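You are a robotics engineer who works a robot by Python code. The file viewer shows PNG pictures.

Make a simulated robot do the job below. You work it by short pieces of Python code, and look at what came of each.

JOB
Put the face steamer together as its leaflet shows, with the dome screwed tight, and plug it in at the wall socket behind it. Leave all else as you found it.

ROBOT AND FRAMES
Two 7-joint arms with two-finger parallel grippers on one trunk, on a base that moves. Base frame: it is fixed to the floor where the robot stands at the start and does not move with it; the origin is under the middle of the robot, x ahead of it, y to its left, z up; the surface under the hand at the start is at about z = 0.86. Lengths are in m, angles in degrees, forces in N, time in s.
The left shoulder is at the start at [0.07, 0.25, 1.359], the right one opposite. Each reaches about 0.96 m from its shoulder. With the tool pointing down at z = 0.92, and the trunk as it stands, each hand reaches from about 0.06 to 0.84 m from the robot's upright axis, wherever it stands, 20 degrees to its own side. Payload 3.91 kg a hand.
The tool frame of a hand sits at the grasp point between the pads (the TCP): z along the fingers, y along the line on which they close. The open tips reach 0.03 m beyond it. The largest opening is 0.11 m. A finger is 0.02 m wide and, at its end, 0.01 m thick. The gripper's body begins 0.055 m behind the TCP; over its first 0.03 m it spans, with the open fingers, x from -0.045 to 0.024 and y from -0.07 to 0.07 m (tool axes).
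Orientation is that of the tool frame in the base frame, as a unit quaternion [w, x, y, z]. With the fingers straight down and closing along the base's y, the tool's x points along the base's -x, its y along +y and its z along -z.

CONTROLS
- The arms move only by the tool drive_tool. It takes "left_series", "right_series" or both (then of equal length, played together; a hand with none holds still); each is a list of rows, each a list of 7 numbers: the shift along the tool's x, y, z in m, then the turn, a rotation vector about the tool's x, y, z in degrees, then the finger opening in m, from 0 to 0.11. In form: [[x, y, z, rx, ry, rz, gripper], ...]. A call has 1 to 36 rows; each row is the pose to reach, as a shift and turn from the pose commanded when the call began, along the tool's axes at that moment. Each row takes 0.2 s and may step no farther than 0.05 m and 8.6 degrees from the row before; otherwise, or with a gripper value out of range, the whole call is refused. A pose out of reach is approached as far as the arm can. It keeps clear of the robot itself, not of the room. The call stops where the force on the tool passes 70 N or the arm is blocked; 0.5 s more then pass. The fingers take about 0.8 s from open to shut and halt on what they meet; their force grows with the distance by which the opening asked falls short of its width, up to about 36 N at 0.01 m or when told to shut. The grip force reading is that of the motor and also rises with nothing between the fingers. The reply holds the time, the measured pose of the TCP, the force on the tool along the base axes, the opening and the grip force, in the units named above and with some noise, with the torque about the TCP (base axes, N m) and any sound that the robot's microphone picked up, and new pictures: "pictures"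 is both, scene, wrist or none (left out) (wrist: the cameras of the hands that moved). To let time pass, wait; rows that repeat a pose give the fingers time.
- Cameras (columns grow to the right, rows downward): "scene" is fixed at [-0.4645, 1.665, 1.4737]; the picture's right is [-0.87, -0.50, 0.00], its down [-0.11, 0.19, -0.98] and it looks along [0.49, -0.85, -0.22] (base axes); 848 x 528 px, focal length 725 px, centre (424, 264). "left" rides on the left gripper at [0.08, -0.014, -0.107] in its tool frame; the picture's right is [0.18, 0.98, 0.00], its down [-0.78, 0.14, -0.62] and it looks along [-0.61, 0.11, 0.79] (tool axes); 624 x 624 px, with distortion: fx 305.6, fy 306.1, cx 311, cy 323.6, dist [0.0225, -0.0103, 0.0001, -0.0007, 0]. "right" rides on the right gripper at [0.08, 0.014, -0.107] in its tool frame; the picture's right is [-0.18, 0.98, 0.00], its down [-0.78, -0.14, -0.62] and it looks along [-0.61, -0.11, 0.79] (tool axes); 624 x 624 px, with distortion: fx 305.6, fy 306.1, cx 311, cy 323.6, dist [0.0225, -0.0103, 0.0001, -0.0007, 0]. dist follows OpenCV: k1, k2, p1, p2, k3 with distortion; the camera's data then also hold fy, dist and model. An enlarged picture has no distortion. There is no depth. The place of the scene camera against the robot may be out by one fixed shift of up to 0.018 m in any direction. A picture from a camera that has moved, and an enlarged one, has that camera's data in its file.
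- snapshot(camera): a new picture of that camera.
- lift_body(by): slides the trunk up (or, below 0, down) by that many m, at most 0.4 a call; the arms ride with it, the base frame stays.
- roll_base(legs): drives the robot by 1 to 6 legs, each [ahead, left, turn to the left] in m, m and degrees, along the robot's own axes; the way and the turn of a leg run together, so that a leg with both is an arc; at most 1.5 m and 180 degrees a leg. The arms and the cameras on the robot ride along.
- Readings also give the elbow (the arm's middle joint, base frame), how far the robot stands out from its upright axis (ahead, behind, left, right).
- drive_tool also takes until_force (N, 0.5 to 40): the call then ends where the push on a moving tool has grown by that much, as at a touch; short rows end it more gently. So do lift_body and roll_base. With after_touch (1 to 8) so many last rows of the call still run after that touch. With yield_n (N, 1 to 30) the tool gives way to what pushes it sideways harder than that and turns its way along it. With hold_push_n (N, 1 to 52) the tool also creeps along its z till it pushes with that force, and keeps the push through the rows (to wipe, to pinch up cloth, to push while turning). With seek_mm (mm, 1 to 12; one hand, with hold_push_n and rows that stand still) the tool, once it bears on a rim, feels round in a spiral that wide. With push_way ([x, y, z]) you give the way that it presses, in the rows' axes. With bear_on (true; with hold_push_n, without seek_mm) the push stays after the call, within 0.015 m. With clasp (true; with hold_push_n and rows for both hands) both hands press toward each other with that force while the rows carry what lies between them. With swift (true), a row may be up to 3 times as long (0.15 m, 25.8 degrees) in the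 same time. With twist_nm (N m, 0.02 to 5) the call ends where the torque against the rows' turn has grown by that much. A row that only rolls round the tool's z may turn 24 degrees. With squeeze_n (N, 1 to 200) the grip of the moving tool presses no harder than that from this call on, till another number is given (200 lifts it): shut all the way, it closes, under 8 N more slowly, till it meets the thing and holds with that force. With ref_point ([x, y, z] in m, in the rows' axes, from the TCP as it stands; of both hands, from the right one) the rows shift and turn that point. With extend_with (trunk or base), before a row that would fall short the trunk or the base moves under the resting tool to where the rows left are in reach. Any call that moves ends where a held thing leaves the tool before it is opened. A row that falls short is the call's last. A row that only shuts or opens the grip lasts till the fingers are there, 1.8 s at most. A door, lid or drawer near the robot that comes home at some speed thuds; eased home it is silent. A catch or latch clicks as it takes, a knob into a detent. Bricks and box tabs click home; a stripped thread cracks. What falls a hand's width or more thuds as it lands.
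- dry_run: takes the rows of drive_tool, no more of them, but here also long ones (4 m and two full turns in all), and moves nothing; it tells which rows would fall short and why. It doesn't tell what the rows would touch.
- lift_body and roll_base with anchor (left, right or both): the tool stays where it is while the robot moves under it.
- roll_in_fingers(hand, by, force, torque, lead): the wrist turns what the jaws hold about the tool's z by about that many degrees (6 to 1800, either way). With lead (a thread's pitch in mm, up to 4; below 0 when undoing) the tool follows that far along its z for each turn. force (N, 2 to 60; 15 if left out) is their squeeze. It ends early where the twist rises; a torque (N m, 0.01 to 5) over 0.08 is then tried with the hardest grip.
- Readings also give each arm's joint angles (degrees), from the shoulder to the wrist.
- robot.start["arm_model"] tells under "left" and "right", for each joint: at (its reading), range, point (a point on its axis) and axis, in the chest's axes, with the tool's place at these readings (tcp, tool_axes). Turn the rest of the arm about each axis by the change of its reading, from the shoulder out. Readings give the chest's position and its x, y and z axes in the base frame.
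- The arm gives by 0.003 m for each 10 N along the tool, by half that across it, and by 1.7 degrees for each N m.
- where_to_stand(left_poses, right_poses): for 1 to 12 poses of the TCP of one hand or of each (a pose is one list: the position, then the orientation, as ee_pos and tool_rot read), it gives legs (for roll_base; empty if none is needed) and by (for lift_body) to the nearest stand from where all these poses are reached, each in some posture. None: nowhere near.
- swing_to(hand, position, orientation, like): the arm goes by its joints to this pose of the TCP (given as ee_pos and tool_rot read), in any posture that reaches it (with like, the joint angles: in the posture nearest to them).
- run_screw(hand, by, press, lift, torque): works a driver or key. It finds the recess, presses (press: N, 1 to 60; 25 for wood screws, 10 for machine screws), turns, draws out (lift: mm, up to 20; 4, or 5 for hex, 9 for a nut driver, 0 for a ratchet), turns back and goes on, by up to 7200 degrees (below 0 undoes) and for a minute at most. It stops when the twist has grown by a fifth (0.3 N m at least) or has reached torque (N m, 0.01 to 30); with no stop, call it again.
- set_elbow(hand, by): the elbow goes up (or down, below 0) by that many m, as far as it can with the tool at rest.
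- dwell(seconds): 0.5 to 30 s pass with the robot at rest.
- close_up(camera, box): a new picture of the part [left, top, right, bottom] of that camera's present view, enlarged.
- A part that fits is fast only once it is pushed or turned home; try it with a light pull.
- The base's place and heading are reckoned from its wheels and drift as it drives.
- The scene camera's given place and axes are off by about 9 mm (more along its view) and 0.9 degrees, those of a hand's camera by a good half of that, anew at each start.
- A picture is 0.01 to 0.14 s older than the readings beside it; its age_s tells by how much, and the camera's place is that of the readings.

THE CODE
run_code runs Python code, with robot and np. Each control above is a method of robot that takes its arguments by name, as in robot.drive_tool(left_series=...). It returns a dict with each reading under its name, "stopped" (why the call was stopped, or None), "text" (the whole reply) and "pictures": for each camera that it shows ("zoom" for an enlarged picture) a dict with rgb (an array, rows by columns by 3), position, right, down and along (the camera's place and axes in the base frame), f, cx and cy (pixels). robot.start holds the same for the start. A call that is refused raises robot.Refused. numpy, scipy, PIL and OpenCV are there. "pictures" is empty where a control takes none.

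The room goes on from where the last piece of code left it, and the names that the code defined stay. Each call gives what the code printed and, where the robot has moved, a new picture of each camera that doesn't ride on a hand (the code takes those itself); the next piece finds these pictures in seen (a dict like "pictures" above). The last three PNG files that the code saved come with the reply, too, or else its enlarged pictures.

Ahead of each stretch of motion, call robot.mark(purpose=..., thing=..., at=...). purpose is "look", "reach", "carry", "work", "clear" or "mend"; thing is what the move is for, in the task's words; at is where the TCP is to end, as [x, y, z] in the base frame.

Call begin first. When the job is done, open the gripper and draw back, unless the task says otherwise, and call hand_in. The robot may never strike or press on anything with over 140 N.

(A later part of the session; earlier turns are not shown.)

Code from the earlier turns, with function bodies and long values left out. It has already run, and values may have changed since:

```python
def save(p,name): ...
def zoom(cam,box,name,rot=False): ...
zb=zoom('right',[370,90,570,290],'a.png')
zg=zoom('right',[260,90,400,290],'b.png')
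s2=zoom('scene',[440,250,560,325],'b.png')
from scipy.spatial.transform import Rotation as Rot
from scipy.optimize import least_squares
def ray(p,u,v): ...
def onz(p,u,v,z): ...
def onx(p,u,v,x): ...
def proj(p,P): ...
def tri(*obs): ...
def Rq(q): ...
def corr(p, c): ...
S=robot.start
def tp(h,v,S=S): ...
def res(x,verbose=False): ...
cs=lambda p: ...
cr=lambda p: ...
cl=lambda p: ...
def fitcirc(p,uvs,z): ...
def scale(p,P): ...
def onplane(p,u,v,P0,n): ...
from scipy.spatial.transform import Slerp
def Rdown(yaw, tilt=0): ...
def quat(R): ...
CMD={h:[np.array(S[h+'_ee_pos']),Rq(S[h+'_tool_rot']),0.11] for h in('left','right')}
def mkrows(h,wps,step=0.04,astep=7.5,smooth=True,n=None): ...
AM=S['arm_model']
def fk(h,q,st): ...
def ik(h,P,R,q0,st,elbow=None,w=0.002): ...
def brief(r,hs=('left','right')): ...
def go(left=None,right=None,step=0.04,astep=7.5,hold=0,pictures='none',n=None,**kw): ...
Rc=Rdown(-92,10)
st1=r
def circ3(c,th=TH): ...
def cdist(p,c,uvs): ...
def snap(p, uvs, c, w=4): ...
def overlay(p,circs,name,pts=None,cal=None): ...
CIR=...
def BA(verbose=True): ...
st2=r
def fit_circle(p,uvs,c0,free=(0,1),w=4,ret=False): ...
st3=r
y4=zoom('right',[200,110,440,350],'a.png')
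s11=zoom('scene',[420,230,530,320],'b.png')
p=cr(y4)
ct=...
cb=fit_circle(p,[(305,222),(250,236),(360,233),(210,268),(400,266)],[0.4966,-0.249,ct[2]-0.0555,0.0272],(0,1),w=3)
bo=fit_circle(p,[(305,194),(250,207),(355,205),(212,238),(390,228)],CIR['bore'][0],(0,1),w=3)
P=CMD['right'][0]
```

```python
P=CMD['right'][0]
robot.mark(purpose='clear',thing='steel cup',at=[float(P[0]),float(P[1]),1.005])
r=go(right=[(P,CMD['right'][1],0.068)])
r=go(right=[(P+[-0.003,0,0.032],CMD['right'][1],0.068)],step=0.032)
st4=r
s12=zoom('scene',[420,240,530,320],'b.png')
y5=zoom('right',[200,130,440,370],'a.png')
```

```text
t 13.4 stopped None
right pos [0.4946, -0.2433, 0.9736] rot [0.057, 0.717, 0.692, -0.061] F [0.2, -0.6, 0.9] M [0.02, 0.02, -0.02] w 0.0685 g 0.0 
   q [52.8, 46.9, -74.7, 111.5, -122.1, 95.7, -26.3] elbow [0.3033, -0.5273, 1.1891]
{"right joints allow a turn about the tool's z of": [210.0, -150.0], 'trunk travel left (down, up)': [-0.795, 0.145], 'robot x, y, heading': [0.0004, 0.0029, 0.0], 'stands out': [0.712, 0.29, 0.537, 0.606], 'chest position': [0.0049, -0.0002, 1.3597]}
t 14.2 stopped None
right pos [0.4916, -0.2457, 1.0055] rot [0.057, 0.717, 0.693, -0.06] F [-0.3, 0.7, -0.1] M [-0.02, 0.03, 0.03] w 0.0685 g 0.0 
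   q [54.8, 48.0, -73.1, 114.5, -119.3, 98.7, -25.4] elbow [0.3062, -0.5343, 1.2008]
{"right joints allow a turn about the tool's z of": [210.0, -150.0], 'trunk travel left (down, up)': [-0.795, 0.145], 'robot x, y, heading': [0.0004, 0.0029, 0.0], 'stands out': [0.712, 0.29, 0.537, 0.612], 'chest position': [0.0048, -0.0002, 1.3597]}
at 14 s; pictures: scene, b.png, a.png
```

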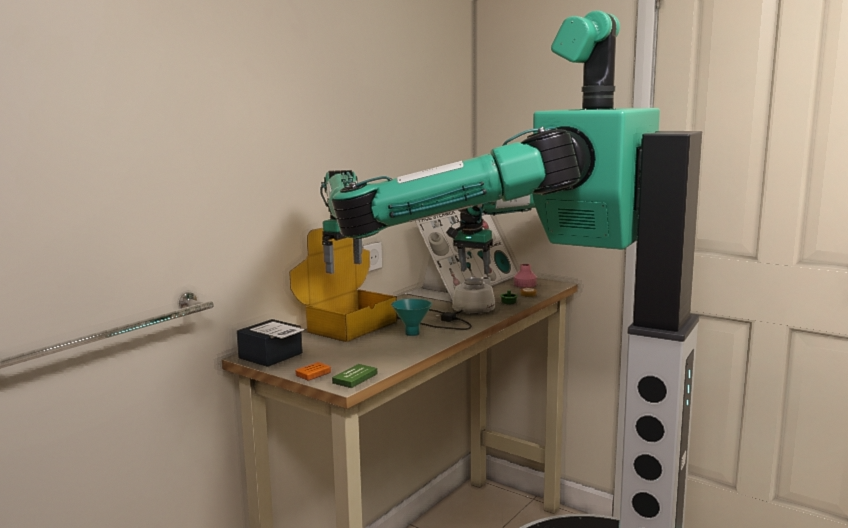

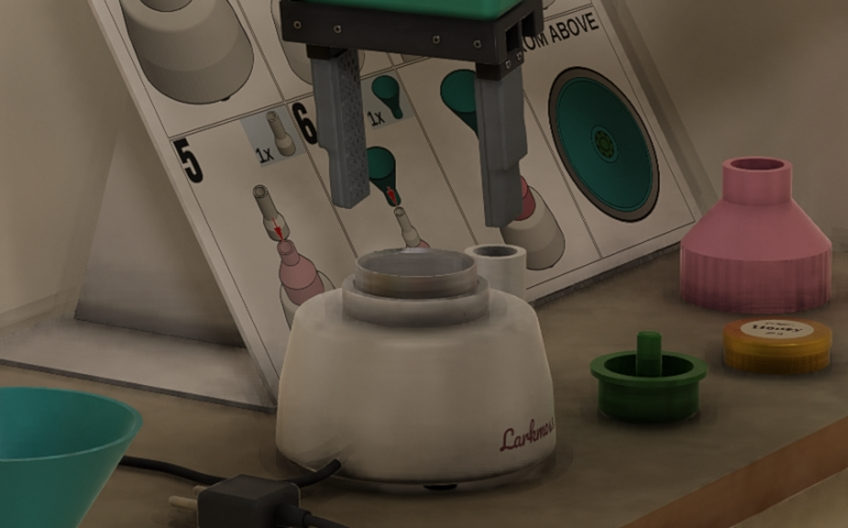

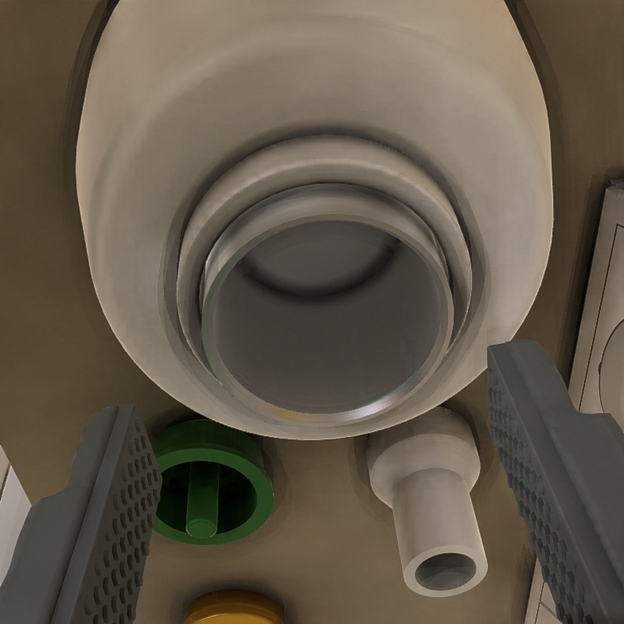

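```python
p=cr(y5)
ct=fit_circle(p,[(201,322),(325,214),(454,312),(325,422),(240,243),(412,238),(240,395),(415,388)],[0.4966,-0.249,0.951,0.0275],(0,1,2),w=3)
bo=fit_circle(p,[(325,183),(265,198),(385,195),(225,232),(425,226)],CIR['bore'][0],(0,1),w=3)
print(tri((p,201,528),(cr(zg),302,173),(cs(s2),488,286)))
print(tri((p,445,571),(cr(zg),304,531),(cs(s2),324,198)))
rim=fit_circle(p,[(273,490),(205,544),(240,537),(262,520),(170,536)],[0.4307,-0.3636,0.882,0.0276],(0,1,2),w=3)
overlay(p,[ct,bo,rim,[0.4307,-0.3636,0.882,0.0276]],'a.png')
overlay(cs(s12),[ct,bo,[0.4307,-0.3636,0.882,0.0276],[0.4307,-0.3636,0.86,0.024]],'b.png')
# well floor in first picture
p=cr(zb)
for uv in ([(388,290),(383,345),(350,395),(300,428),(255,437)],[(384,290),(377,340),(345,388),(298,420),(255,430)]):
    fit_circle(p,uv,[0.4966,-0.2482,0.89,0.0287],(2,),w=0)
```

```text
fit [ 0.4971 -0.2478  0.9503  0.0275] res [-1.7  0.3 -2.  -0.4  0.   0.4  2.4  0.8]
  fit [ 0.4972 -0.2476  0.9403  0.0287] res [ 0.8  0.  -1.5 -0.2  0.4]
(array([ 0.4305, -0.3635,  0.8975]), [0.0002, 0.0003, 0.0001])
(array([ 0.5182, -0.3772,  0.9251]), [0.0003, 0.0001, 0.0003])
  fit [ 0.4317 -0.359   0.8864  0.0276] res [-0.1 -0.3  0.   0.1  0.1]
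  fit [ 0.4966 -0.2482  0.8923  0.0287] res [ 1.5 -0.1 -0.2  0.  -0.9]
  fit [ 0.4966 -0.2482  0.8878  0.0287] res [-1.2 -0.9  0.2  1.1  0.9]
at 14 s; pictures: a.png, b.png
```

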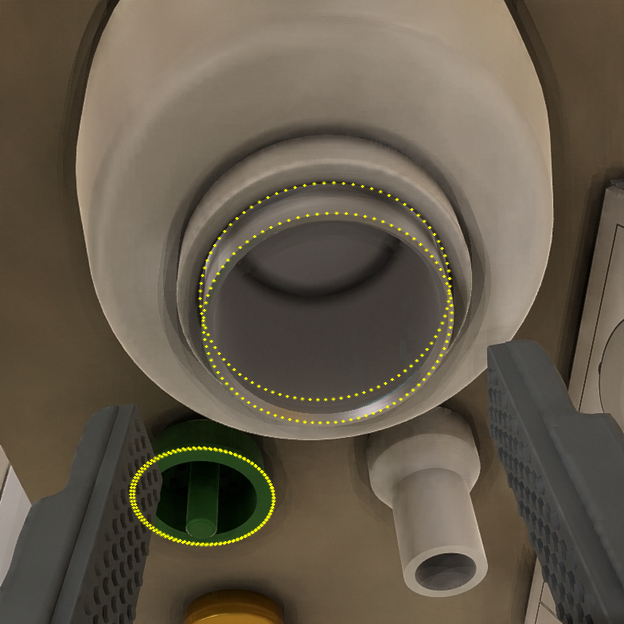

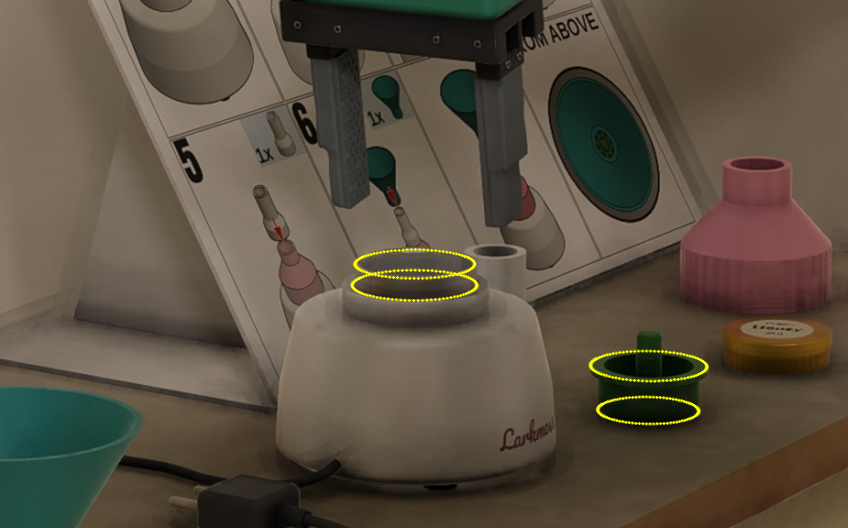

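```python
def swivel(h,q,st):
    p,R,P=fk(h,q,st); s,e,w=P[1],P[3],P[5]
    a=(w-s)/np.linalg.norm(w-s); d=np.array([0,0,-1.]); d-=a*(d@a); d/=np.linalg.norm(d)
    o=np.cross(a,d); v=e-s
    return np.degrees(np.arctan2(v@o,v@d))
def track(h,q,st,P1,R1,N=15):
    q=np.array(q,float); p0,R0,_=fk(h,q,st); sl=Slerp([0,1],Rot.from_matrix([R0,R1])); out=[]
    for t in np.linspace(0,1,N+1)[1:]:
        q,e,P=ik(h,p0+(np.array(P1)-p0)*t,sl(t).as_matrix(),q,st); out.append((q,e,P))
    return out
for st in (S,st1,st2,st3,st4): print(round(swivel('right',st['right_joint angles'],st),1), st['right_elbow'], st['stands out'][3])
o=track('right',S['right_joint angles'],S,st1['right_ee_pos'],Rc); print('pred st1',o[-1][0].round(0),o[-1][2][3])
o=track('right',st2['right_joint angles'],S,st3['right_ee_pos'],Rc); print('pred st3',o[-1][0].round(0),o[-1][2][3])
o=track('right',st4['right_joint angles'],S,[0.4305,-0.3635,0.9145],Rdown(-92)); print('basket',o[-1][0].round(0),o[-1][2][3],swivel('right',o[-1][0],S))
o=track('right',st4['right_joint angles'],S,[0.4715,-0.593,0.9],Rdown(-92)); print('dome',o[-1][0].round(0),o[-1][2][3],swivel('right',o[-1][0],S))
def ik_sw(h,P,R,q0,st,sw):
    rg=np.array(AM[h]['range'])
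    def f(q):
        p,Rr,_=fk(h,q,st)
        return list((p-P)*100)+list(Rot.from_matrix(R.T@Rr).as_rotvec()*30)+[(swivel(h,q,st)-sw)*0.02]
    s=least_squares(f,np.clip(q0,rg[:,0]+.1,rg[:,1]-.1),bounds=(rg[:,0],rg[:,1]))
    p,Rr,PP=fk(h,s.x,st); return s.x,round(s.cost,4),PP
sg=np.sign(swivel('right',S['right_joint angles'],S))
for name,P in (('here',[0.4916,-0.2457,1.0055]),('basket',[0.4305,-0.3635,0.9145]),('dome',[0.4715,-0.593,0.9]),('dome up',[0.4715,-0.593,1.0])):
    for sw in (70,55,40,25):
        q,e,PP=ik_sw('right',np.array(P),Rdown(-92),st4['right_joint angles'],S,sg*sw); print(name,sw,q.round(0),e,PP[3])
```

```text
-73.2 [0.1828, -0.6058, 1.2163] 0.694
-61.7 [0.3889, -0.404, 1.1726] 0.491
-63.1 [0.383, -0.3946, 1.1528] 0.482
-76.3 [0.3137, -0.533, 1.2086] 0.61
-76.9 [0.3062, -0.5343, 1.2008] 0.612
pred st1 [  50.   19.  -44.   72. -144.  108.  -58.] [ 0.3751 -0.365   1.1252]
pred st3 [  46.   44.  -58.  114. -124.  109.  -31.] [ 0.292  -0.5153  1.1561]
basket [  41.   67.  -74.  114. -119.   71.  -39.] [ 0.1876 -0.6119  1.2335] -93.63723927903747
dome [  41.   76.  -71.   86. -100.   61.  -77.] [ 0.1526 -0.6328  1.2746] -105.65254032968035
here 70 [  44.   49.  -59.  114. -118.   96.  -32.] 0.0 [ 0.2692 -0.5409  1.1681]
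here 55 [  31.   41.  -41.  114. -127.  107.  -39.] 0.0 [ 0.2429 -0.5036  1.1008]
here 40 [  24.   33.  -29.  114. -136.  115.  -47.] 0.001 [ 0.2237 -0.4579  1.0522]
here 25 [  24.   33.  -29.  114. -136.  115.  -47.] 0.0591 [ 0.2234 -0.4576  1.0519]
basket 70 [  10.   55.  -31.  114. -129.   88.  -51.] 0.0 [ 0.1261 -0.5735  1.129 ]
basket 55 [   2.   44.  -17.  114. -137.   98.  -60.] 0.0 [ 0.0992 -0.5257  1.0693]
basket 40 [  -1.   33.   -6.  114. -146.  106.  -70.] 0.0 [ 0.0839 -0.4634  1.0197]
basket 25 [  -1.   20.    3.  114. -158.  112.  -82.] 0.0 [ 0.0813 -0.3909  0.9835]
dome 70 [   4.   57.   -9.   86. -123.   84.  -87.] 0.0 [ 0.1044 -0.584   1.14  ]
dome 55 [   3.   47.    3.   86. -133.   92.  -93.] 0.0 [ 0.1041 -0.5446  1.0891]
dome 40 [   5.   38.   13.   86. -145.   99. -101.] 0.0 [ 0.1161 -0.4975  1.0468]
dome 25 [   8.   28.   23.   86. -157.  104. -111.] 0.0 [ 0.1395 -0.4461  1.016 ]
dome up 70 [   4.   64.   -3.   94. -116.   93.  -83.] 0.0 [ 0.1013 -0.6074  1.1805]
dome up 55 [   4.   53.    7.   94. -127.  103.  -89.] 0.0 [ 0.108  -0.5707  1.1214]
dome up 40 [   7.   43.   16.   94. -139.  111.  -97.] 0.0 [ 0.1268 -0.5246  1.0723]
dome up 25 [  10.   36.   20.   94. -147.  115. -103.] 0.0069 [ 0.1437 -0.4933  1.0487]
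at 14 s; pictures: none, as the robot has not moved
```

```python
for dz in (0.10,0.135):
    S2=dict(S); S2['chest position']=np.array(S['chest position'])+[0,0,dz]
    q=np.array(st4['right_joint angles'])
    # anchored lift
    for k in np.linspace(0,dz,6)[1:]:
        S3=dict(S); S3['chest position']=np.array(S['chest position'])+[0,0,k]
        q,e,PP=ik('right',np.array([0.4916,-0.2457,1.0055]),Rc,q,S3)
    print('dz',dz,'after lift',q.round(0),PP[3],round(swivel('right',q,S2)))
    for name,P in (('basket',[0.4305,-0.3635,0.9145]),('basket up',[0.4305,-0.3635,1.0]),('dome',[0.4715,-0.593,0.9]),('dome up',[0.4715,-0.593,0.98])):
        o=track('right',q,S2,P,Rdown(-92)); print('  ',name,o[-1][0].round(0),o[-1][2][3],round(swivel('right',o[-1][0],S2)))
        for sw in (60,40):
            q2,e,PP=ik_sw('right',np.array(P),Rdown(-92),q,S2,-sw); print('      ',sw,q2.round(0),e,PP[3])
```

```text
dz 0.1 after lift [  48.   45.  -78.  105. -127.   89.  -28.] [ 0.2957 -0.5183  1.2644] -79
   basket [  36.   61.  -78.  102. -125.   62.  -41.] [ 0.2007 -0.5885  1.2886] -96
       60 [   2.   43.  -26.  102. -140.   83.  -61.] 0.0 [ 0.0985 -0.5179  1.1619]
       40 [  -4.   29.   -9.  102. -152.   92.  -74.] 0.0 [ 0.0682 -0.4415  1.1065]
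   basket up [  41.   67.  -75.  112. -120.   70.  -39.] [ 0.1901 -0.6093  1.3284] -94
       60 [   3.   48.  -22.  112. -135.   93.  -57.] 0.0 [ 0.1047 -0.54    1.1843]
       40 [  -2.   32.   -6.  112. -147.  104.  -71.] 0.0 [ 0.0802 -0.4602  1.1175]
   dome [  37.   66.  -74.   73. -101.   52.  -81.] [ 0.1807 -0.6089  1.3192] -109
       60 [   5.   45.   -7.   73. -134.   79.  -96.] 0.0 [ 0.1166 -0.5311  1.1768]
       40 [   6.   34.   10.   73. -148.   86. -105.] 0.0 [ 0.1229 -0.4741  1.1306]
   dome up [  41.   74.  -73.   84. -100.   59.  -78.] [ 0.1586 -0.6293  1.3652] -107
       60 [   3.   49.   -2.   84. -130.   87.  -92.] 0.0 [ 0.1042 -0.5534  1.1991]
       40 [   5.   37.   13.   84. -145.   97. -102.] 0.0 [ 0.1159 -0.4925  1.1429]
dz 0.135 after lift [  46.   43.  -79.  101. -130.   86.  -28.] [ 0.2932 -0.5106  1.2865] -79
   basket [  35.   58.  -79.   97. -126.   59.  -41.] [ 0.2052 -0.5775  1.3065] -97
       60 [   2.   41.  -28.   97. -142.   79.  -63.] 0.0 [ 0.0995 -0.5077  1.1881]
       40 [  -4.   28.  -10.   97. -153.   88.  -76.] 0.0 [ 0.0681 -0.4337  1.1374]
   basket up [  39.   64.  -77.  108. -122.   66.  -40.] [ 0.1947 -0.6018  1.348 ] -95
       60 [   2.   46.  -23.  108. -138.   89.  -59.] 0.0 [ 0.1007 -0.5313  1.2099]
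       40 [  -3.   31.   -7.  108. -149.   99.  -72.] 0.0 [ 0.0733 -0.4525  1.1478]
   dome [  35.   63.  -74.   67. -100.   50.  -83.] [ 0.1906 -0.596   1.3317] -109
       60 [   7.   43.   -9.   67. -134.   74.  -98.] 0.0 [ 0.1262 -0.5205  1.2033]
       40 [   7.   32.    8.   67. -149.   81. -107.] 0.0 [ 0.1306 -0.4668  1.162 ]
   dome up [  39.   71.  -73.   79. -101.   56.  -79.] [ 0.1684 -0.6217  1.3813] -108
       60 [   4.   48.   -4.   79. -132.   84.  -93.] 0.0 [ 0.1082 -0.5439  1.2239]
       40 [   5.   35.   11.   79. -147.   92. -103.] 0.0 [ 0.1173 -0.4842  1.1718]
at 14 s; pictures: none, as the robot has not moved
```

```python
robot.mark(purpose='reach',thing='green basket',at=[0.4305,-0.3635,0.9145])
r=robot.lift_body(by=0.11,anchor='right'); brief(r)
r=robot.set_elbow(hand='right',by=-0.15); brief(r,('right',))
print(swivel('right',r['right_joint angles'],r))
st5=r
```

```text
t 16.5 stopped None
left pos [0.658, 0.1853, 1.2004] rot [-0.001, 0.0, 1.0, 0.001] F [0.1, -0.6, 0.1] M [-0.01, 0.04, -0.02] w 0.1099 g 0.0 
   q [73.7, 33.9, -76.6, 86.0, 76.1, -93.0, 50.3] elbow [0.3998, 0.4572, 1.3761]
right pos [0.4912, -0.2441, 1.0052] rot [0.057, 0.717, 0.692, -0.061] F [-0.3, -0.2, 0.5] M [0.0, -0.01, -0.01] w 0.0685 g 0.1 
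   q [47.7, 44.8, -78.4, 104.9, -128.1, 87.9, -27.4] elbow [0.2921, -0.5185, 1.2733]
{'trunk travel left (down, up)': [-0.905, 0.035], 'robot x, y, heading': [0.0004, 0.0029, 0.0], 'stands out': [0.712, 0.29, 0.537, 0.596], 'chest position': [0.0065, 0.0002, 1.4695]}
t 18.3 stopped None
right pos [0.4906, -0.246, 1.0047] rot [0.057, 0.718, 0.691, -0.06] F [-0.4, -0.5, -0.1] M [-0.02, 0.04, -0.03] w 0.0685 g 0.0 
   q [15.5, 25.4, -30.6, 104.9, -157.8, 109.5, -55.4] elbow [0.1833, -0.4138, 1.1248]
{'trunk travel left (down, up)': [-0.905, 0.035], 'robot x, y, heading': [0.0004, 0.0029, 0.0], 'stands out': [0.712, 0.29, 0.538, 0.494], 'chest position': [0.0051, 0.0018, 1.4712]}
-36.06694976548031
at 18 s; pictures: scene
```

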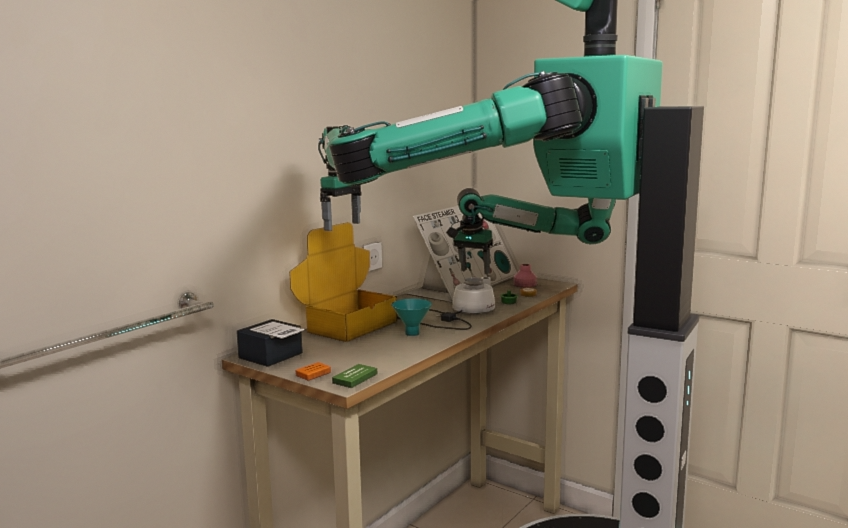

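```python
def sync(h,r,g=None): CMD[h]=[np.array(r[h+'_ee_pos']),Rq(r[h+'_tool_rot']),CMD[h][2] if g is None else g]
sync('left',st5); sync('right',st5)
def tilt(r,h):
    R=Rq(r[h+'_tool_rot']); return np.degrees(R[:2,2]).round(2), round(float(np.degrees(np.arctan2(-R[1,0],-R[0,0]))),1)
Rv=Rdown(-92)
r=go(right=[([0.445,-0.335,0.995],Rdown(-92,3),0.045),([0.4305,-0.3635,0.94],Rv,0.034)],step=0.035)
print(tilt(r,'right'))
st6=r
y6=zoom('right',[230,160,410,340],'a.png')
s13=zoom('scene',[450,240,560,320],'b.png')
```

```text
t 20.4 stopped None
right pos [0.4308, -0.3634, 0.9391] rot [0.001, 0.719, 0.695, 0.0] F [-0.1, -0.6, -0.4] M [-0.02, 0.0, -0.01] w 0.0336 g 0.1 
   q [4.9, 48.7, -31.9, 104.4, -136.8, 81.2, -56.0] elbow [0.111, -0.544, 1.2008]
{"right joints allow a turn about the tool's z of": [260.0, -130.0], 'trunk travel left (down, up)': [-0.905, 0.035], 'robot x, y, heading': [0.0004, 0.0029, 0.0], 'stands out': [0.712, 0.29, 0.536, 0.632], 'chest position': [0.0049, -0.0015, 1.4714]}
(array([ 0.08, -0.08]), -91.9)
at 20 s; pictures: scene, a.png, b.png
```

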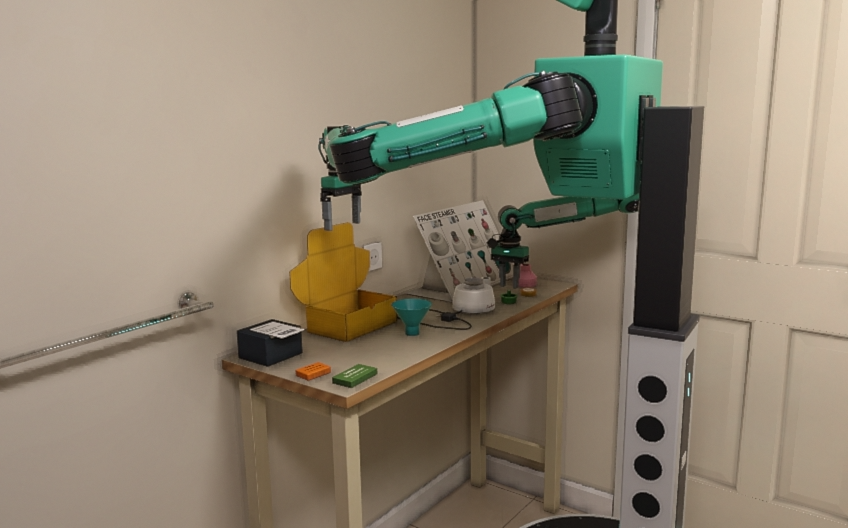

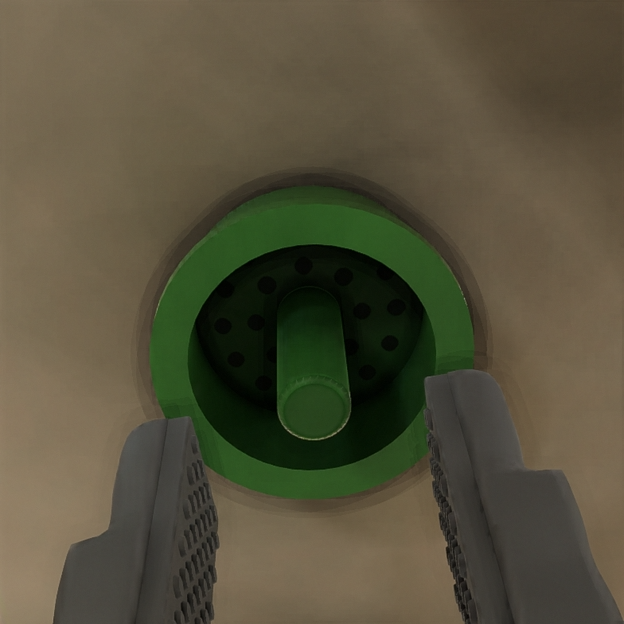

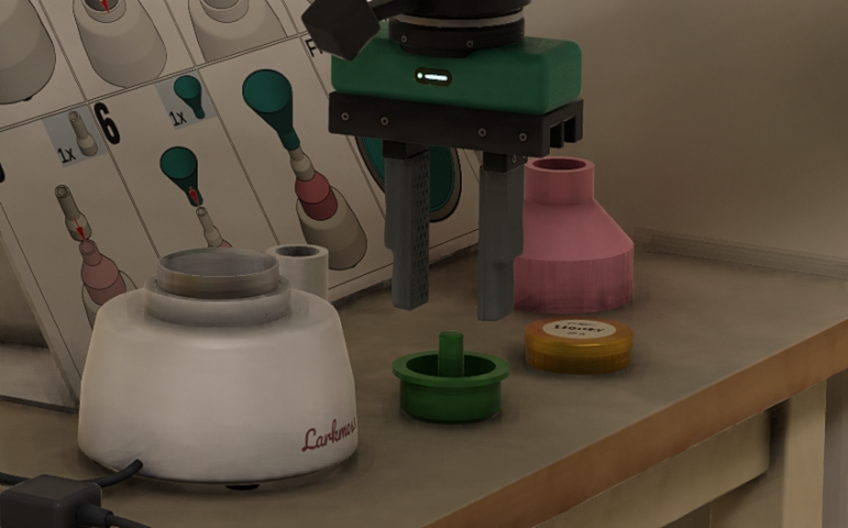

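```python
p=cr(y6)
rim=fit_circle(p,[(150,358),(474,345),(310,499),(190,258),(440,255),(230,482),(390,478)],[0.4307,-0.3636,0.882,0.0276],(0,1,2),w=4)
rin=fit_circle(p,[(188,360),(437,350),(312,245),(312,470),(222,280),(400,274)],[0.4307,-0.3636,0.882,0.0212],(0,1,3),w=4)
print(onz(p,314,407,0.8975))
Pk=np.array([rim[0],rim[1],0.9150])
r=go(right=[(Pk,Rv,0.028)],step=0.015)
r=go(right=[(Pk,Rv,0.0)],squeeze_n=20)
st7=r
y7=zoom('right',[230,180,410,360],'a.png')
```

```text
fit [ 0.4301 -0.3624  0.8852  0.0276] res [-0.   1.1 -0.1  0.6 -2.  -0.6  0.3]
  fit [ 0.4298 -0.3642  0.882   0.0215] res [ 0.3  0.4 -0.5 -0.5  0.1  0. ]
[ 0.4299 -0.3638  0.8975]
t 21.3 stopped None
right pos [0.4297, -0.3611, 0.9161] rot [0.001, 0.719, 0.695, -0.001] F [-0.1, -0.1, 0.0] M [0.02, 0.0, 0.0] w 0.0284 g 0.0 
   q [4.9, 47.1, -33.3, 101.1, -138.2, 78.8, -56.8] elbow [0.111, -0.5359, 1.1934]
{"right joints allow a turn about the tool's z of": [260.0, -130.0], 'trunk travel left (down, up)': [-0.905, 0.035], 'robot x, y, heading': [0.0004, 0.0029, 0.0], 'stands out': [0.712, 0.29, 0.536, 0.624], 'chest position': [0.0048, -0.0014, 1.4714]}
t 22.7 stopped None
right pos [0.4296, -0.3612, 0.916] rot [0.001, 0.718, 0.696, -0.002] F [-0.2, 0.3, 0.7] M [0.0, -0.01, 0.0] w 0.0111 g 17.8 
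   q [5.0, 47.1, -33.4, 101.1, -138.3, 79.0, -56.8] elbow [0.111, -0.5359, 1.1934]
{"right joints allow a turn about the tool's z of": [260.0, -130.0], 'trunk travel left (down, up)': [-0.905, 0.035], 'robot x, y, heading': [0.0004, 0.0029, 0.0], 'stands out': [0.712, 0.29, 0.536, 0.624], 'chest position': [0.0049, -0.0014, 1.4714]}
at 23 s; pictures: scene, a.png
```

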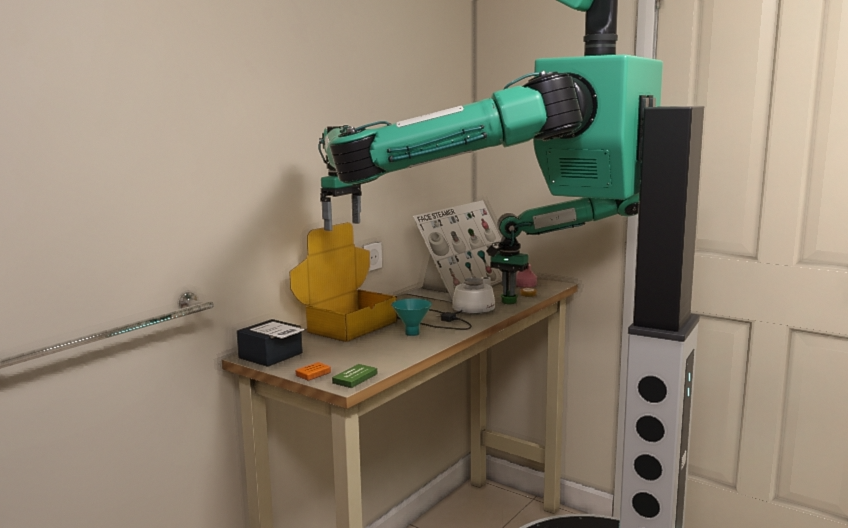

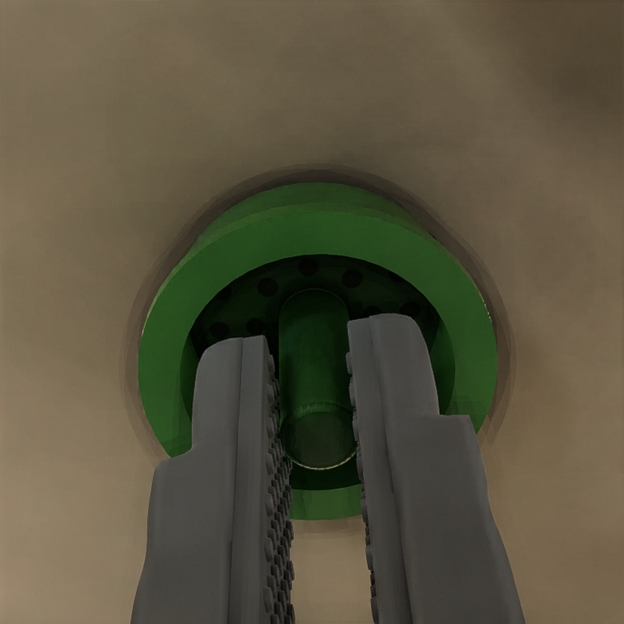

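```python
Ph=np.array([0.4970,-0.2480+0.0026,1.016])
robot.mark(purpose='carry',thing='green basket',at=[float(Ph[0]),float(Ph[1]),0.988])
P=CMD['right'][0]
r=go(right=[(P+[0.002,0.004,0.06],Rv,0),([0.45,-0.33,1.028],Rv,0),(Ph+[-0.008,-0.014,0.012],Rv,0),(Ph,Rv,0)],step=0.03)
print(tilt(r,'right'))
st8=r
y8=zoom('right',[220,150,420,350],'a.png')
s14=zoom('scene',[420,240,530,320],'b.png')
```

```text
t 24.8 stopped None
right pos [0.4976, -0.2423, 1.017] rot [0.001, 0.719, 0.695, -0.004] F [0.0, -0.6, 0.6] M [0.0, 0.02, 0.0] w 0.0111 g 18.3 
   q [22.8, 36.9, -40.9, 105.8, -137.6, 97.9, -45.8] elbow [0.2114, -0.4804, 1.175]
{"right joints allow a turn about the tool's z of": [240.0, -140.0], 'trunk travel left (down, up)': [-0.905, 0.035], 'robot x, y, heading': [0.0004, 0.0029, 0.0], 'stands out': [0.713, 0.29, 0.538, 0.566], 'chest position': [0.0064, 0.0003, 1.4701]}
(array([-0.25, -0.4 ]), -91.9)
at 25 s; pictures: scene, a.png, b.png
```

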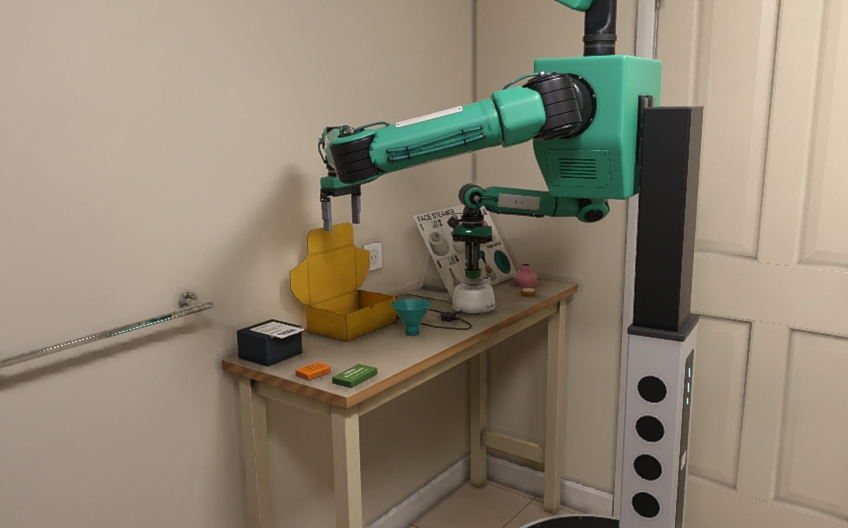

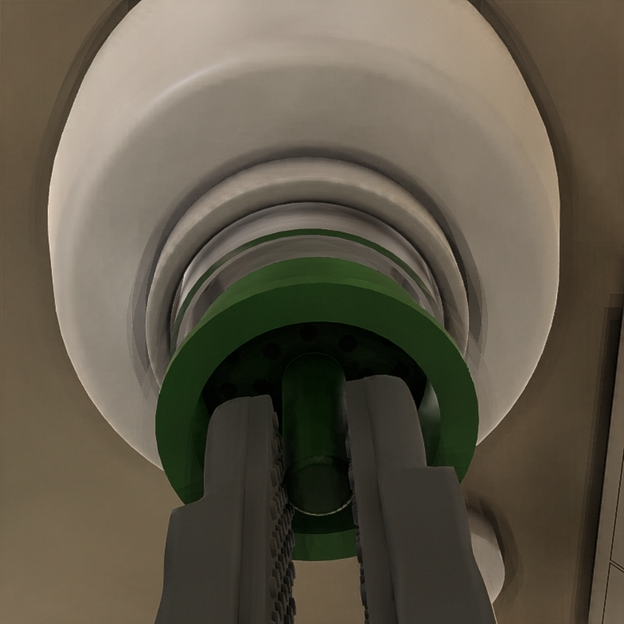

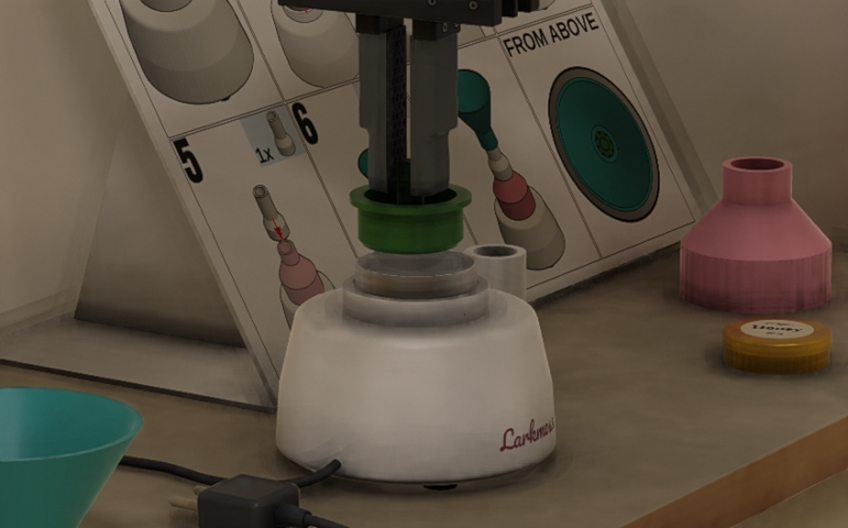

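```python
p=cr(y8)
fl=fit_circle(p,[(156,425),(478,415),(315,283),(200,325),(430,318),(325,561),(180,495)],[0.4976,-0.245,0.983,0.0276],(0,1,2),w=4)
bb=fit_circle(p,[(310,257),(260,267),(365,266)],[0.4976,-0.245,0.9615,0.024],(0,1),w=3)
ct=fit_circle(p,[(310,229),(250,240),(370,241),(205,272),(415,273),(178,320)],[0.497,-0.248,0.951,0.0275],(0,1),w=2)
bo=fit_circle(p,[(310,202),(250,214),(370,214),(205,247),(410,243)],CIR['bore'][0],(0,1),w=3)
overlay(p,[fl,bb,ct,bo],'a.png')
```

```text
fit [ 0.4993 -0.2435  0.9851  0.0276] res [ 0.1  0.3  0.   0.2 -0.4 -0.1 -0.2]
  fit [ 0.4989 -0.2451  0.9615  0.024 ] res [ 0. -0. -0.]
  fit [ 0.4976 -0.2472  0.951   0.0275] res [ 0.7 -0.2 -0.   0.  -0.5 -0.3]
  fit [ 0.4976 -0.2471  0.9403  0.0287] res [ 0.2  0.   0.  -0.2 -0.2]
at 25 s; pictures: a.png
```

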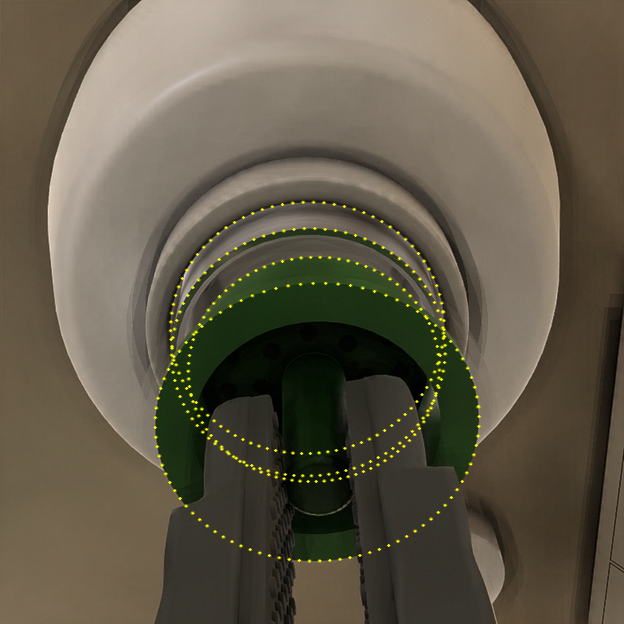

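```python
P=CMD['right'][0]+[-0.0014,-0.0022,0]
r=go(right=[(P+[0,0,-0.005],Rv,0),(P+[0,0,-0.033],Rv,0)],step=0.006,until_force=3)
s14=zoom('scene',[420,240,530,320],'b.png')
```

```text
t 26.8 stopped stopped in row 6 (right hand): the force on the tool changed by as much as was asked; the commanded pose now lies on the row's line, as far along as the tool got
right pos [0.4948, -0.2463, 0.9873] rot [0.002, 0.718, 0.696, 0.0] F [0.7, 0.0, -0.7] M [-0.02, -0.03, -0.03] w 0.0111 g 17.8 
   q [21.4, 36.9, -42.2, 103.0, -139.0, 93.6, -46.9] elbow [0.2043, -0.4779, 1.1696]
{"right joints allow a turn about the tool's z of": [240.0, -140.0], 'trunk travel left (down, up)': [-0.905, 0.035], 'robot x, y, heading': [0.0004, 0.0029, 0.0], 'stands out': [0.713, 0.29, 0.537, 0.567], 'chest position': [0.0044, -0.0009, 1.4716], 'stopped in row 6 (right hand)': "the force on the tool changed by as much as was asked; the commanded pose now lies on the row's line, as far along as the tool got"}
at 27 s; pictures: scene, b.png
```

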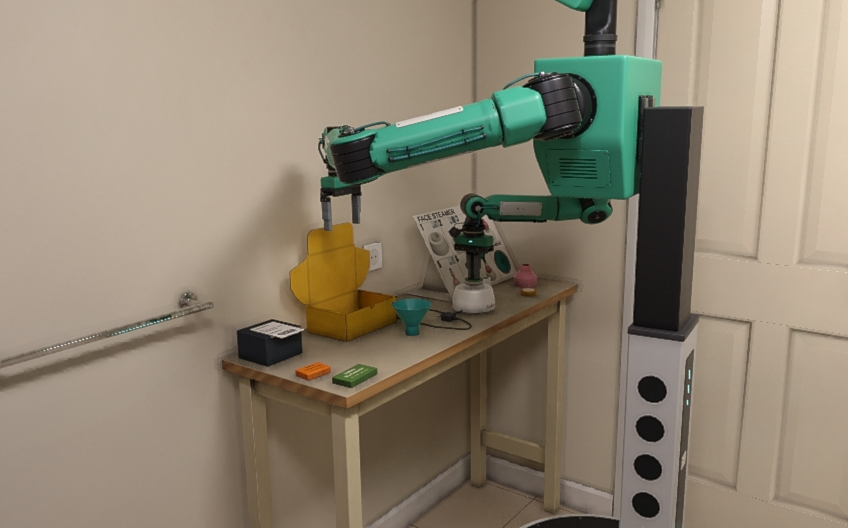

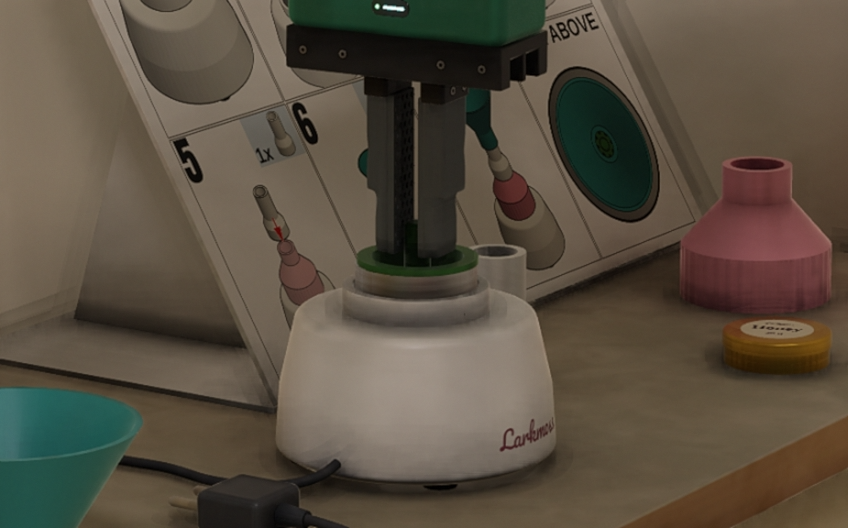

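```python
P=CMD['right'][0]; Rn=CMD['right'][1]
robot.mark(purpose='clear',thing='green basket',at=[float(P[0]),float(P[1]),1.025])
r=go(right=[(P,Rn,0.03)])
robot.mark(purpose='reach',thing='pink dome',at=[0.4715,-0.5928,0.896])
r=go(right=[(P+[0,0,0.04],Rv,0.04),([0.49,-0.32,1.02],Rv,0.07),([0.48,-0.47,0.99],Rv,0.1)],step=0.04)
print(swivel('right',r['right_joint angles'],r))
s14=zoom('scene',[420,240,530,320],'b.png')
```

```text
t 27.4 stopped None
right pos [0.4956, -0.2469, 0.9873] rot [0.002, 0.718, 0.696, 0.0] F [0.1, -0.1, 0.5] M [0.0, -0.01, 0.01] w 0.0299 g 0.0 
   q [21.4, 37.0, -42.1, 102.9, -138.9, 93.6, -47.0] elbow [0.2036, -0.4801, 1.1691]
{"right joints allow a turn about the tool's z of": [240.0, -140.0], 'trunk travel left (down, up)': [-0.905, 0.035], 'robot x, y, heading': [0.0004, 0.0029, 0.0], 'stands out': [0.712, 0.29, 0.537, 0.567], 'chest position': [0.0044, -0.001, 1.4716]}
t 29.4 stopped None
right pos [0.4826, -0.4695, 0.9899] rot [-0.002, 0.721, 0.693, 0.001] F [0.4, 0.3, -0.9] M [0.02, -0.01, -0.02] w 0.1001 g 0.0 
   q [12.4, 58.0, -30.4, 95.9, -123.2, 79.5, -66.7] elbow [0.1335, -0.5856, 1.2563]
{"right joints allow a turn about the tool's z of": [270.0, -110.0], 'trunk travel left (down, up)': [-0.905, 0.035], 'robot x, y, heading': [0.0004, 0.0029, 0.0], 'stands out': [0.713, 0.29, 0.536, 0.668], 'chest position': [0.0059, -0.0016, 1.4704]}
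-75.9350453073922
at 29 s; pictures: scene, b.png
```

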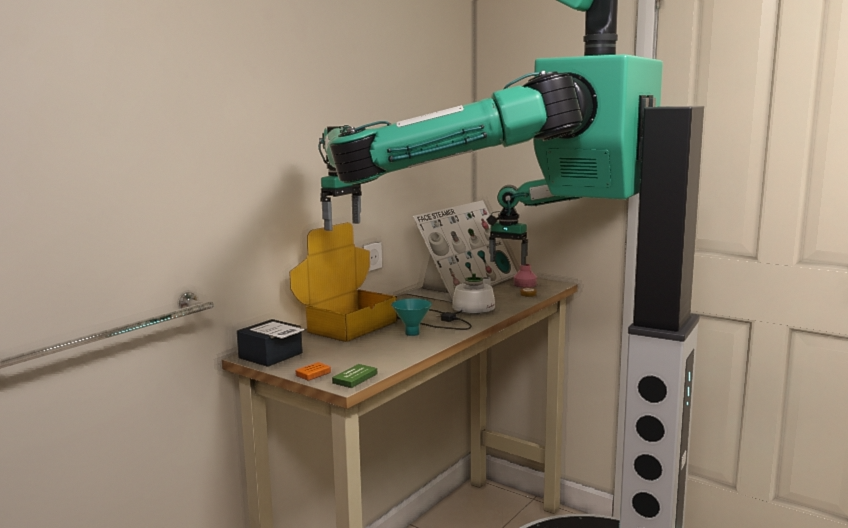

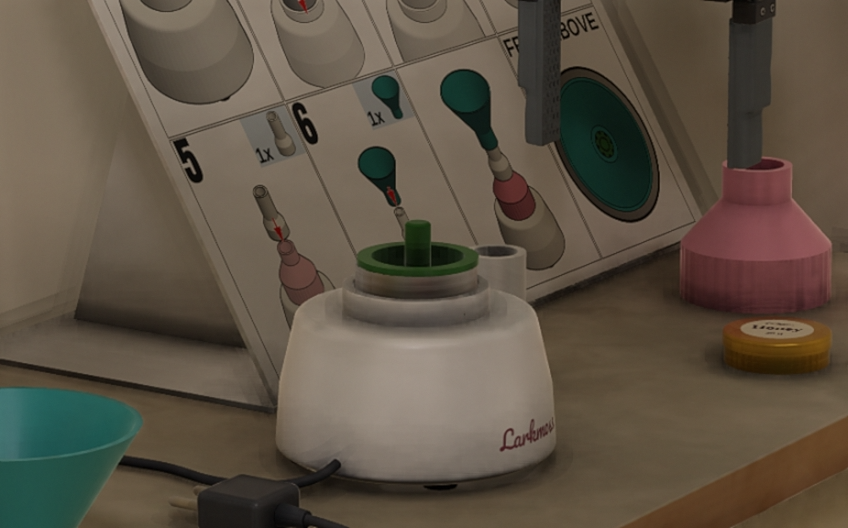

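```python
st9=r
o=track('right',[21.4, 37.0, -42.1, 102.9, -138.9, 93.6, -47.0],r,r['right_ee_pos'],Rv); print('pred',o[-1][0].round(0),o[-1][2][3])
r=robot.set_elbow(hand='right',by=-0.11); brief(r,('right',)); print(swivel('right',r['right_joint angles'],r))
o=track('right',r['right_joint angles'],r,[0.4715,-0.5928,0.96],Rv); print('pred dome',o[-1][0].round(0),o[-1][2][3])
y9=zoom('right',[200,250,420,420],'a.png')
```

```text
pred [  13.   57.  -31.   95. -123.   80.  -67.] [ 0.1379 -0.5821  1.2562]
t 30.8 stopped None
right pos [0.4825, -0.4693, 0.9898] rot [-0.002, 0.721, 0.693, 0.001] F [-0.2, -1.0, 0.0] M [0.02, 0.0, 0.0] w 0.1001 g 0.0 
   q [3.4, 35.0, 0.1, 96.0, -144.6, 98.2, -84.4] elbow [0.1079, -0.479, 1.1432]
{'trunk travel left (down, up)': [-0.905, 0.035], 'robot x, y, heading': [0.0004, 0.0029, 0.0], 'stands out': [0.712, 0.29, 0.536, 0.552], 'chest position': [0.0064, 0.0002, 1.4697]}
-42.41413141027933
pred dome [   4.   41.    5.   80. -140.   89.  -99.] [ 0.1104 -0.5125  1.1712]
at 31 s; pictures: scene, a.png
```

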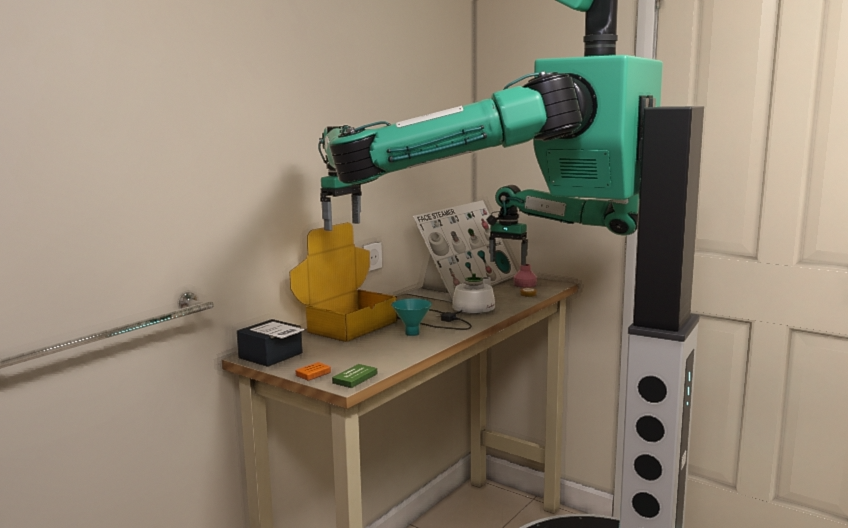

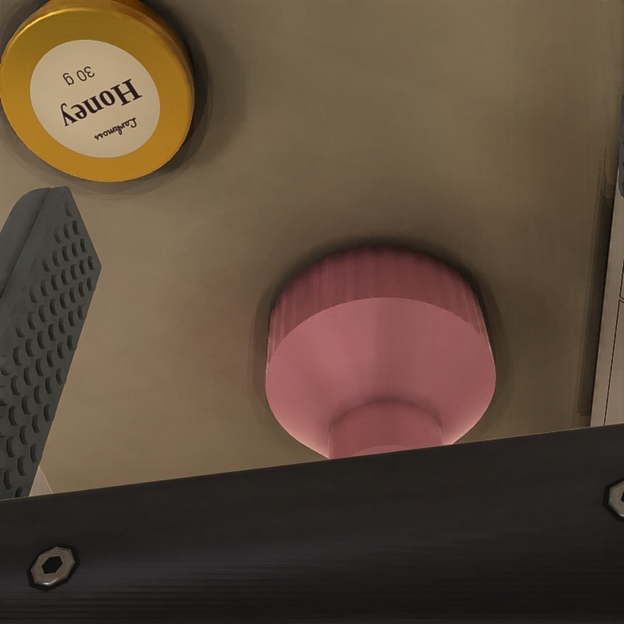

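```python
c=fit_circle(cr(y9),[(380,297),(320,312),(440,308),(280,343),(480,335),(265,382),(496,378),(290,433),(470,428)],[0.4715,-0.5928,0.889,0.0393],(0,1,2),w=4)
r=go(right=[([0.473,-0.58,0.98],Rv,0.1),([0.4715,-0.5928,0.94],Rv,0.1)],step=0.035)
print(tilt(r,'right'))
st10=r
y10=zoom('right',[200,170,440,410],'a.png')
s15=zoom('scene',[470,230,580,310],'b.png')
```

```text
fit [ 0.4711 -0.5961  0.8862  0.0393] res [ 0.3 -0.1  0.3  0.1 -2.4  0.4  0.3 -0.9  0.6]
t 32.3 stopped None
right pos [0.4728, -0.5911, 0.939] rot [-0.003, 0.721, 0.693, 0.002] F [0.4, -1.2, 0.2] M [0.0, 0.03, 0.01] w 0.1001 g 0.0 
   q [3.5, 42.4, 1.2, 78.1, -137.5, 85.3, -96.7] elbow [0.1077, -0.5206, 1.1775]
{"right joints allow a turn about the tool's z of": [280.0, -80.0], 'trunk travel left (down, up)': [-0.905, 0.035], 'robot x, y, heading': [0.0004, 0.0029, 0.0], 'stands out': [0.713, 0.29, 0.536, 0.636], 'chest position': [0.0047, -0.0015, 1.4711]}
(array([-0.07,  0.41]), -92.3)
at 32 s; pictures: scene, a.png, b.png
```

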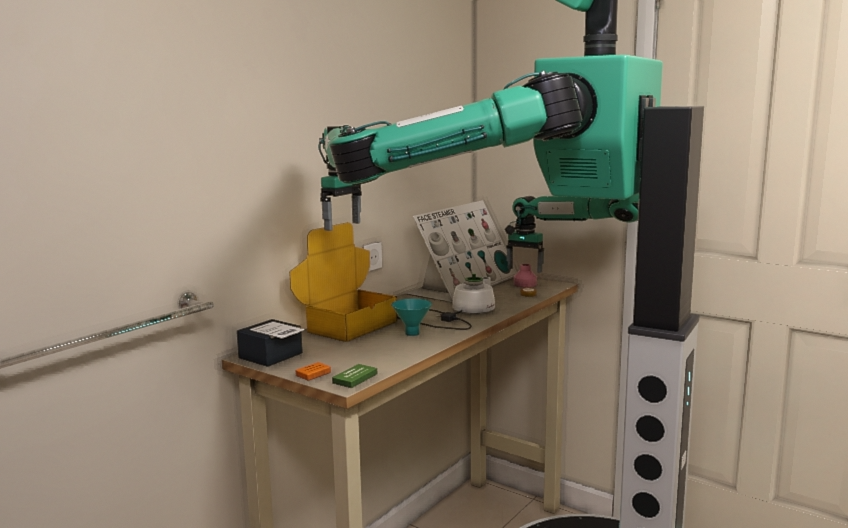

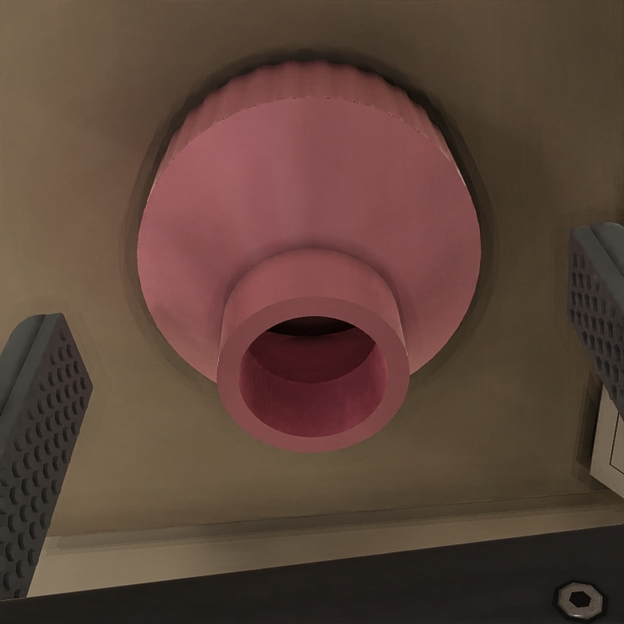

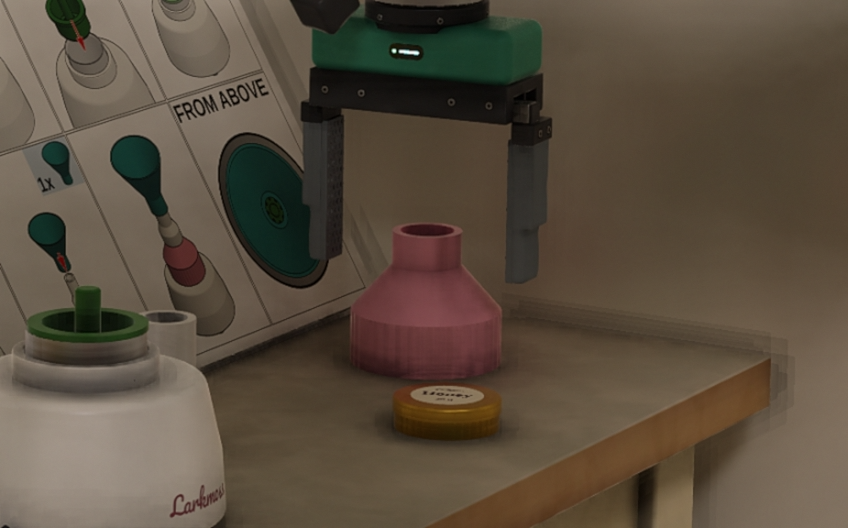

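```python
p=cr(y10)
top=fit_circle(p,[(217,378),(410,372),(312,297),(314,452),(245,322),(380,318),(248,432),(380,430)],[0.4715,-0.5928,0.9306,0.0179],(0,1,2),w=4)
top2=fit_circle(p,[(217,378),(410,372),(312,297),(314,452),(245,322),(380,318),(248,432),(380,430)],[0.4715,-0.5928,0.9306,0.0179],(0,1,3),w=4)
sk=fit_circle(p,[(138,255),(481,248),(308,96),(190,140),(425,135),(180,355),(445,345)],[0.4715,-0.5928,0.889,0.0393],(0,1,3),w=4)
sk2=fit_circle(p,[(138,255),(481,248),(308,96),(190,140),(425,135),(180,355),(445,345)],[0.4715,-0.5928,0.889,0.0393],(0,1,2),w=4)
overlay(cs(s15),[top2,sk,np.r_[sk[:2],0.86,sk[3]]],'b.png')
overlay(p,[top2,sk,np.r_[sk[:2],0.86,sk[3]]],'a.png')
```

```text
fit [ 0.4724 -0.5925  0.9302  0.0179] res [-0.5 -2.8 -0.2 -0.   0.3  0.7  0.1  1. ]
  fit [ 0.4725 -0.5921  0.9306  0.0178] res [-0.5 -2.8 -0.2 -0.   0.3  0.7  0.1  1. ]
  fit [ 0.4722 -0.592   0.889   0.0386] res [-0.2  0.9 -0.2  1.4 -1.4 -0.4  0. ]
  fit [ 0.472  -0.5936  0.8861  0.0393] res [-0.2  0.9 -0.2  1.4 -1.4 -0.4  0. ]
at 32 s; pictures: b.png, a.png
```

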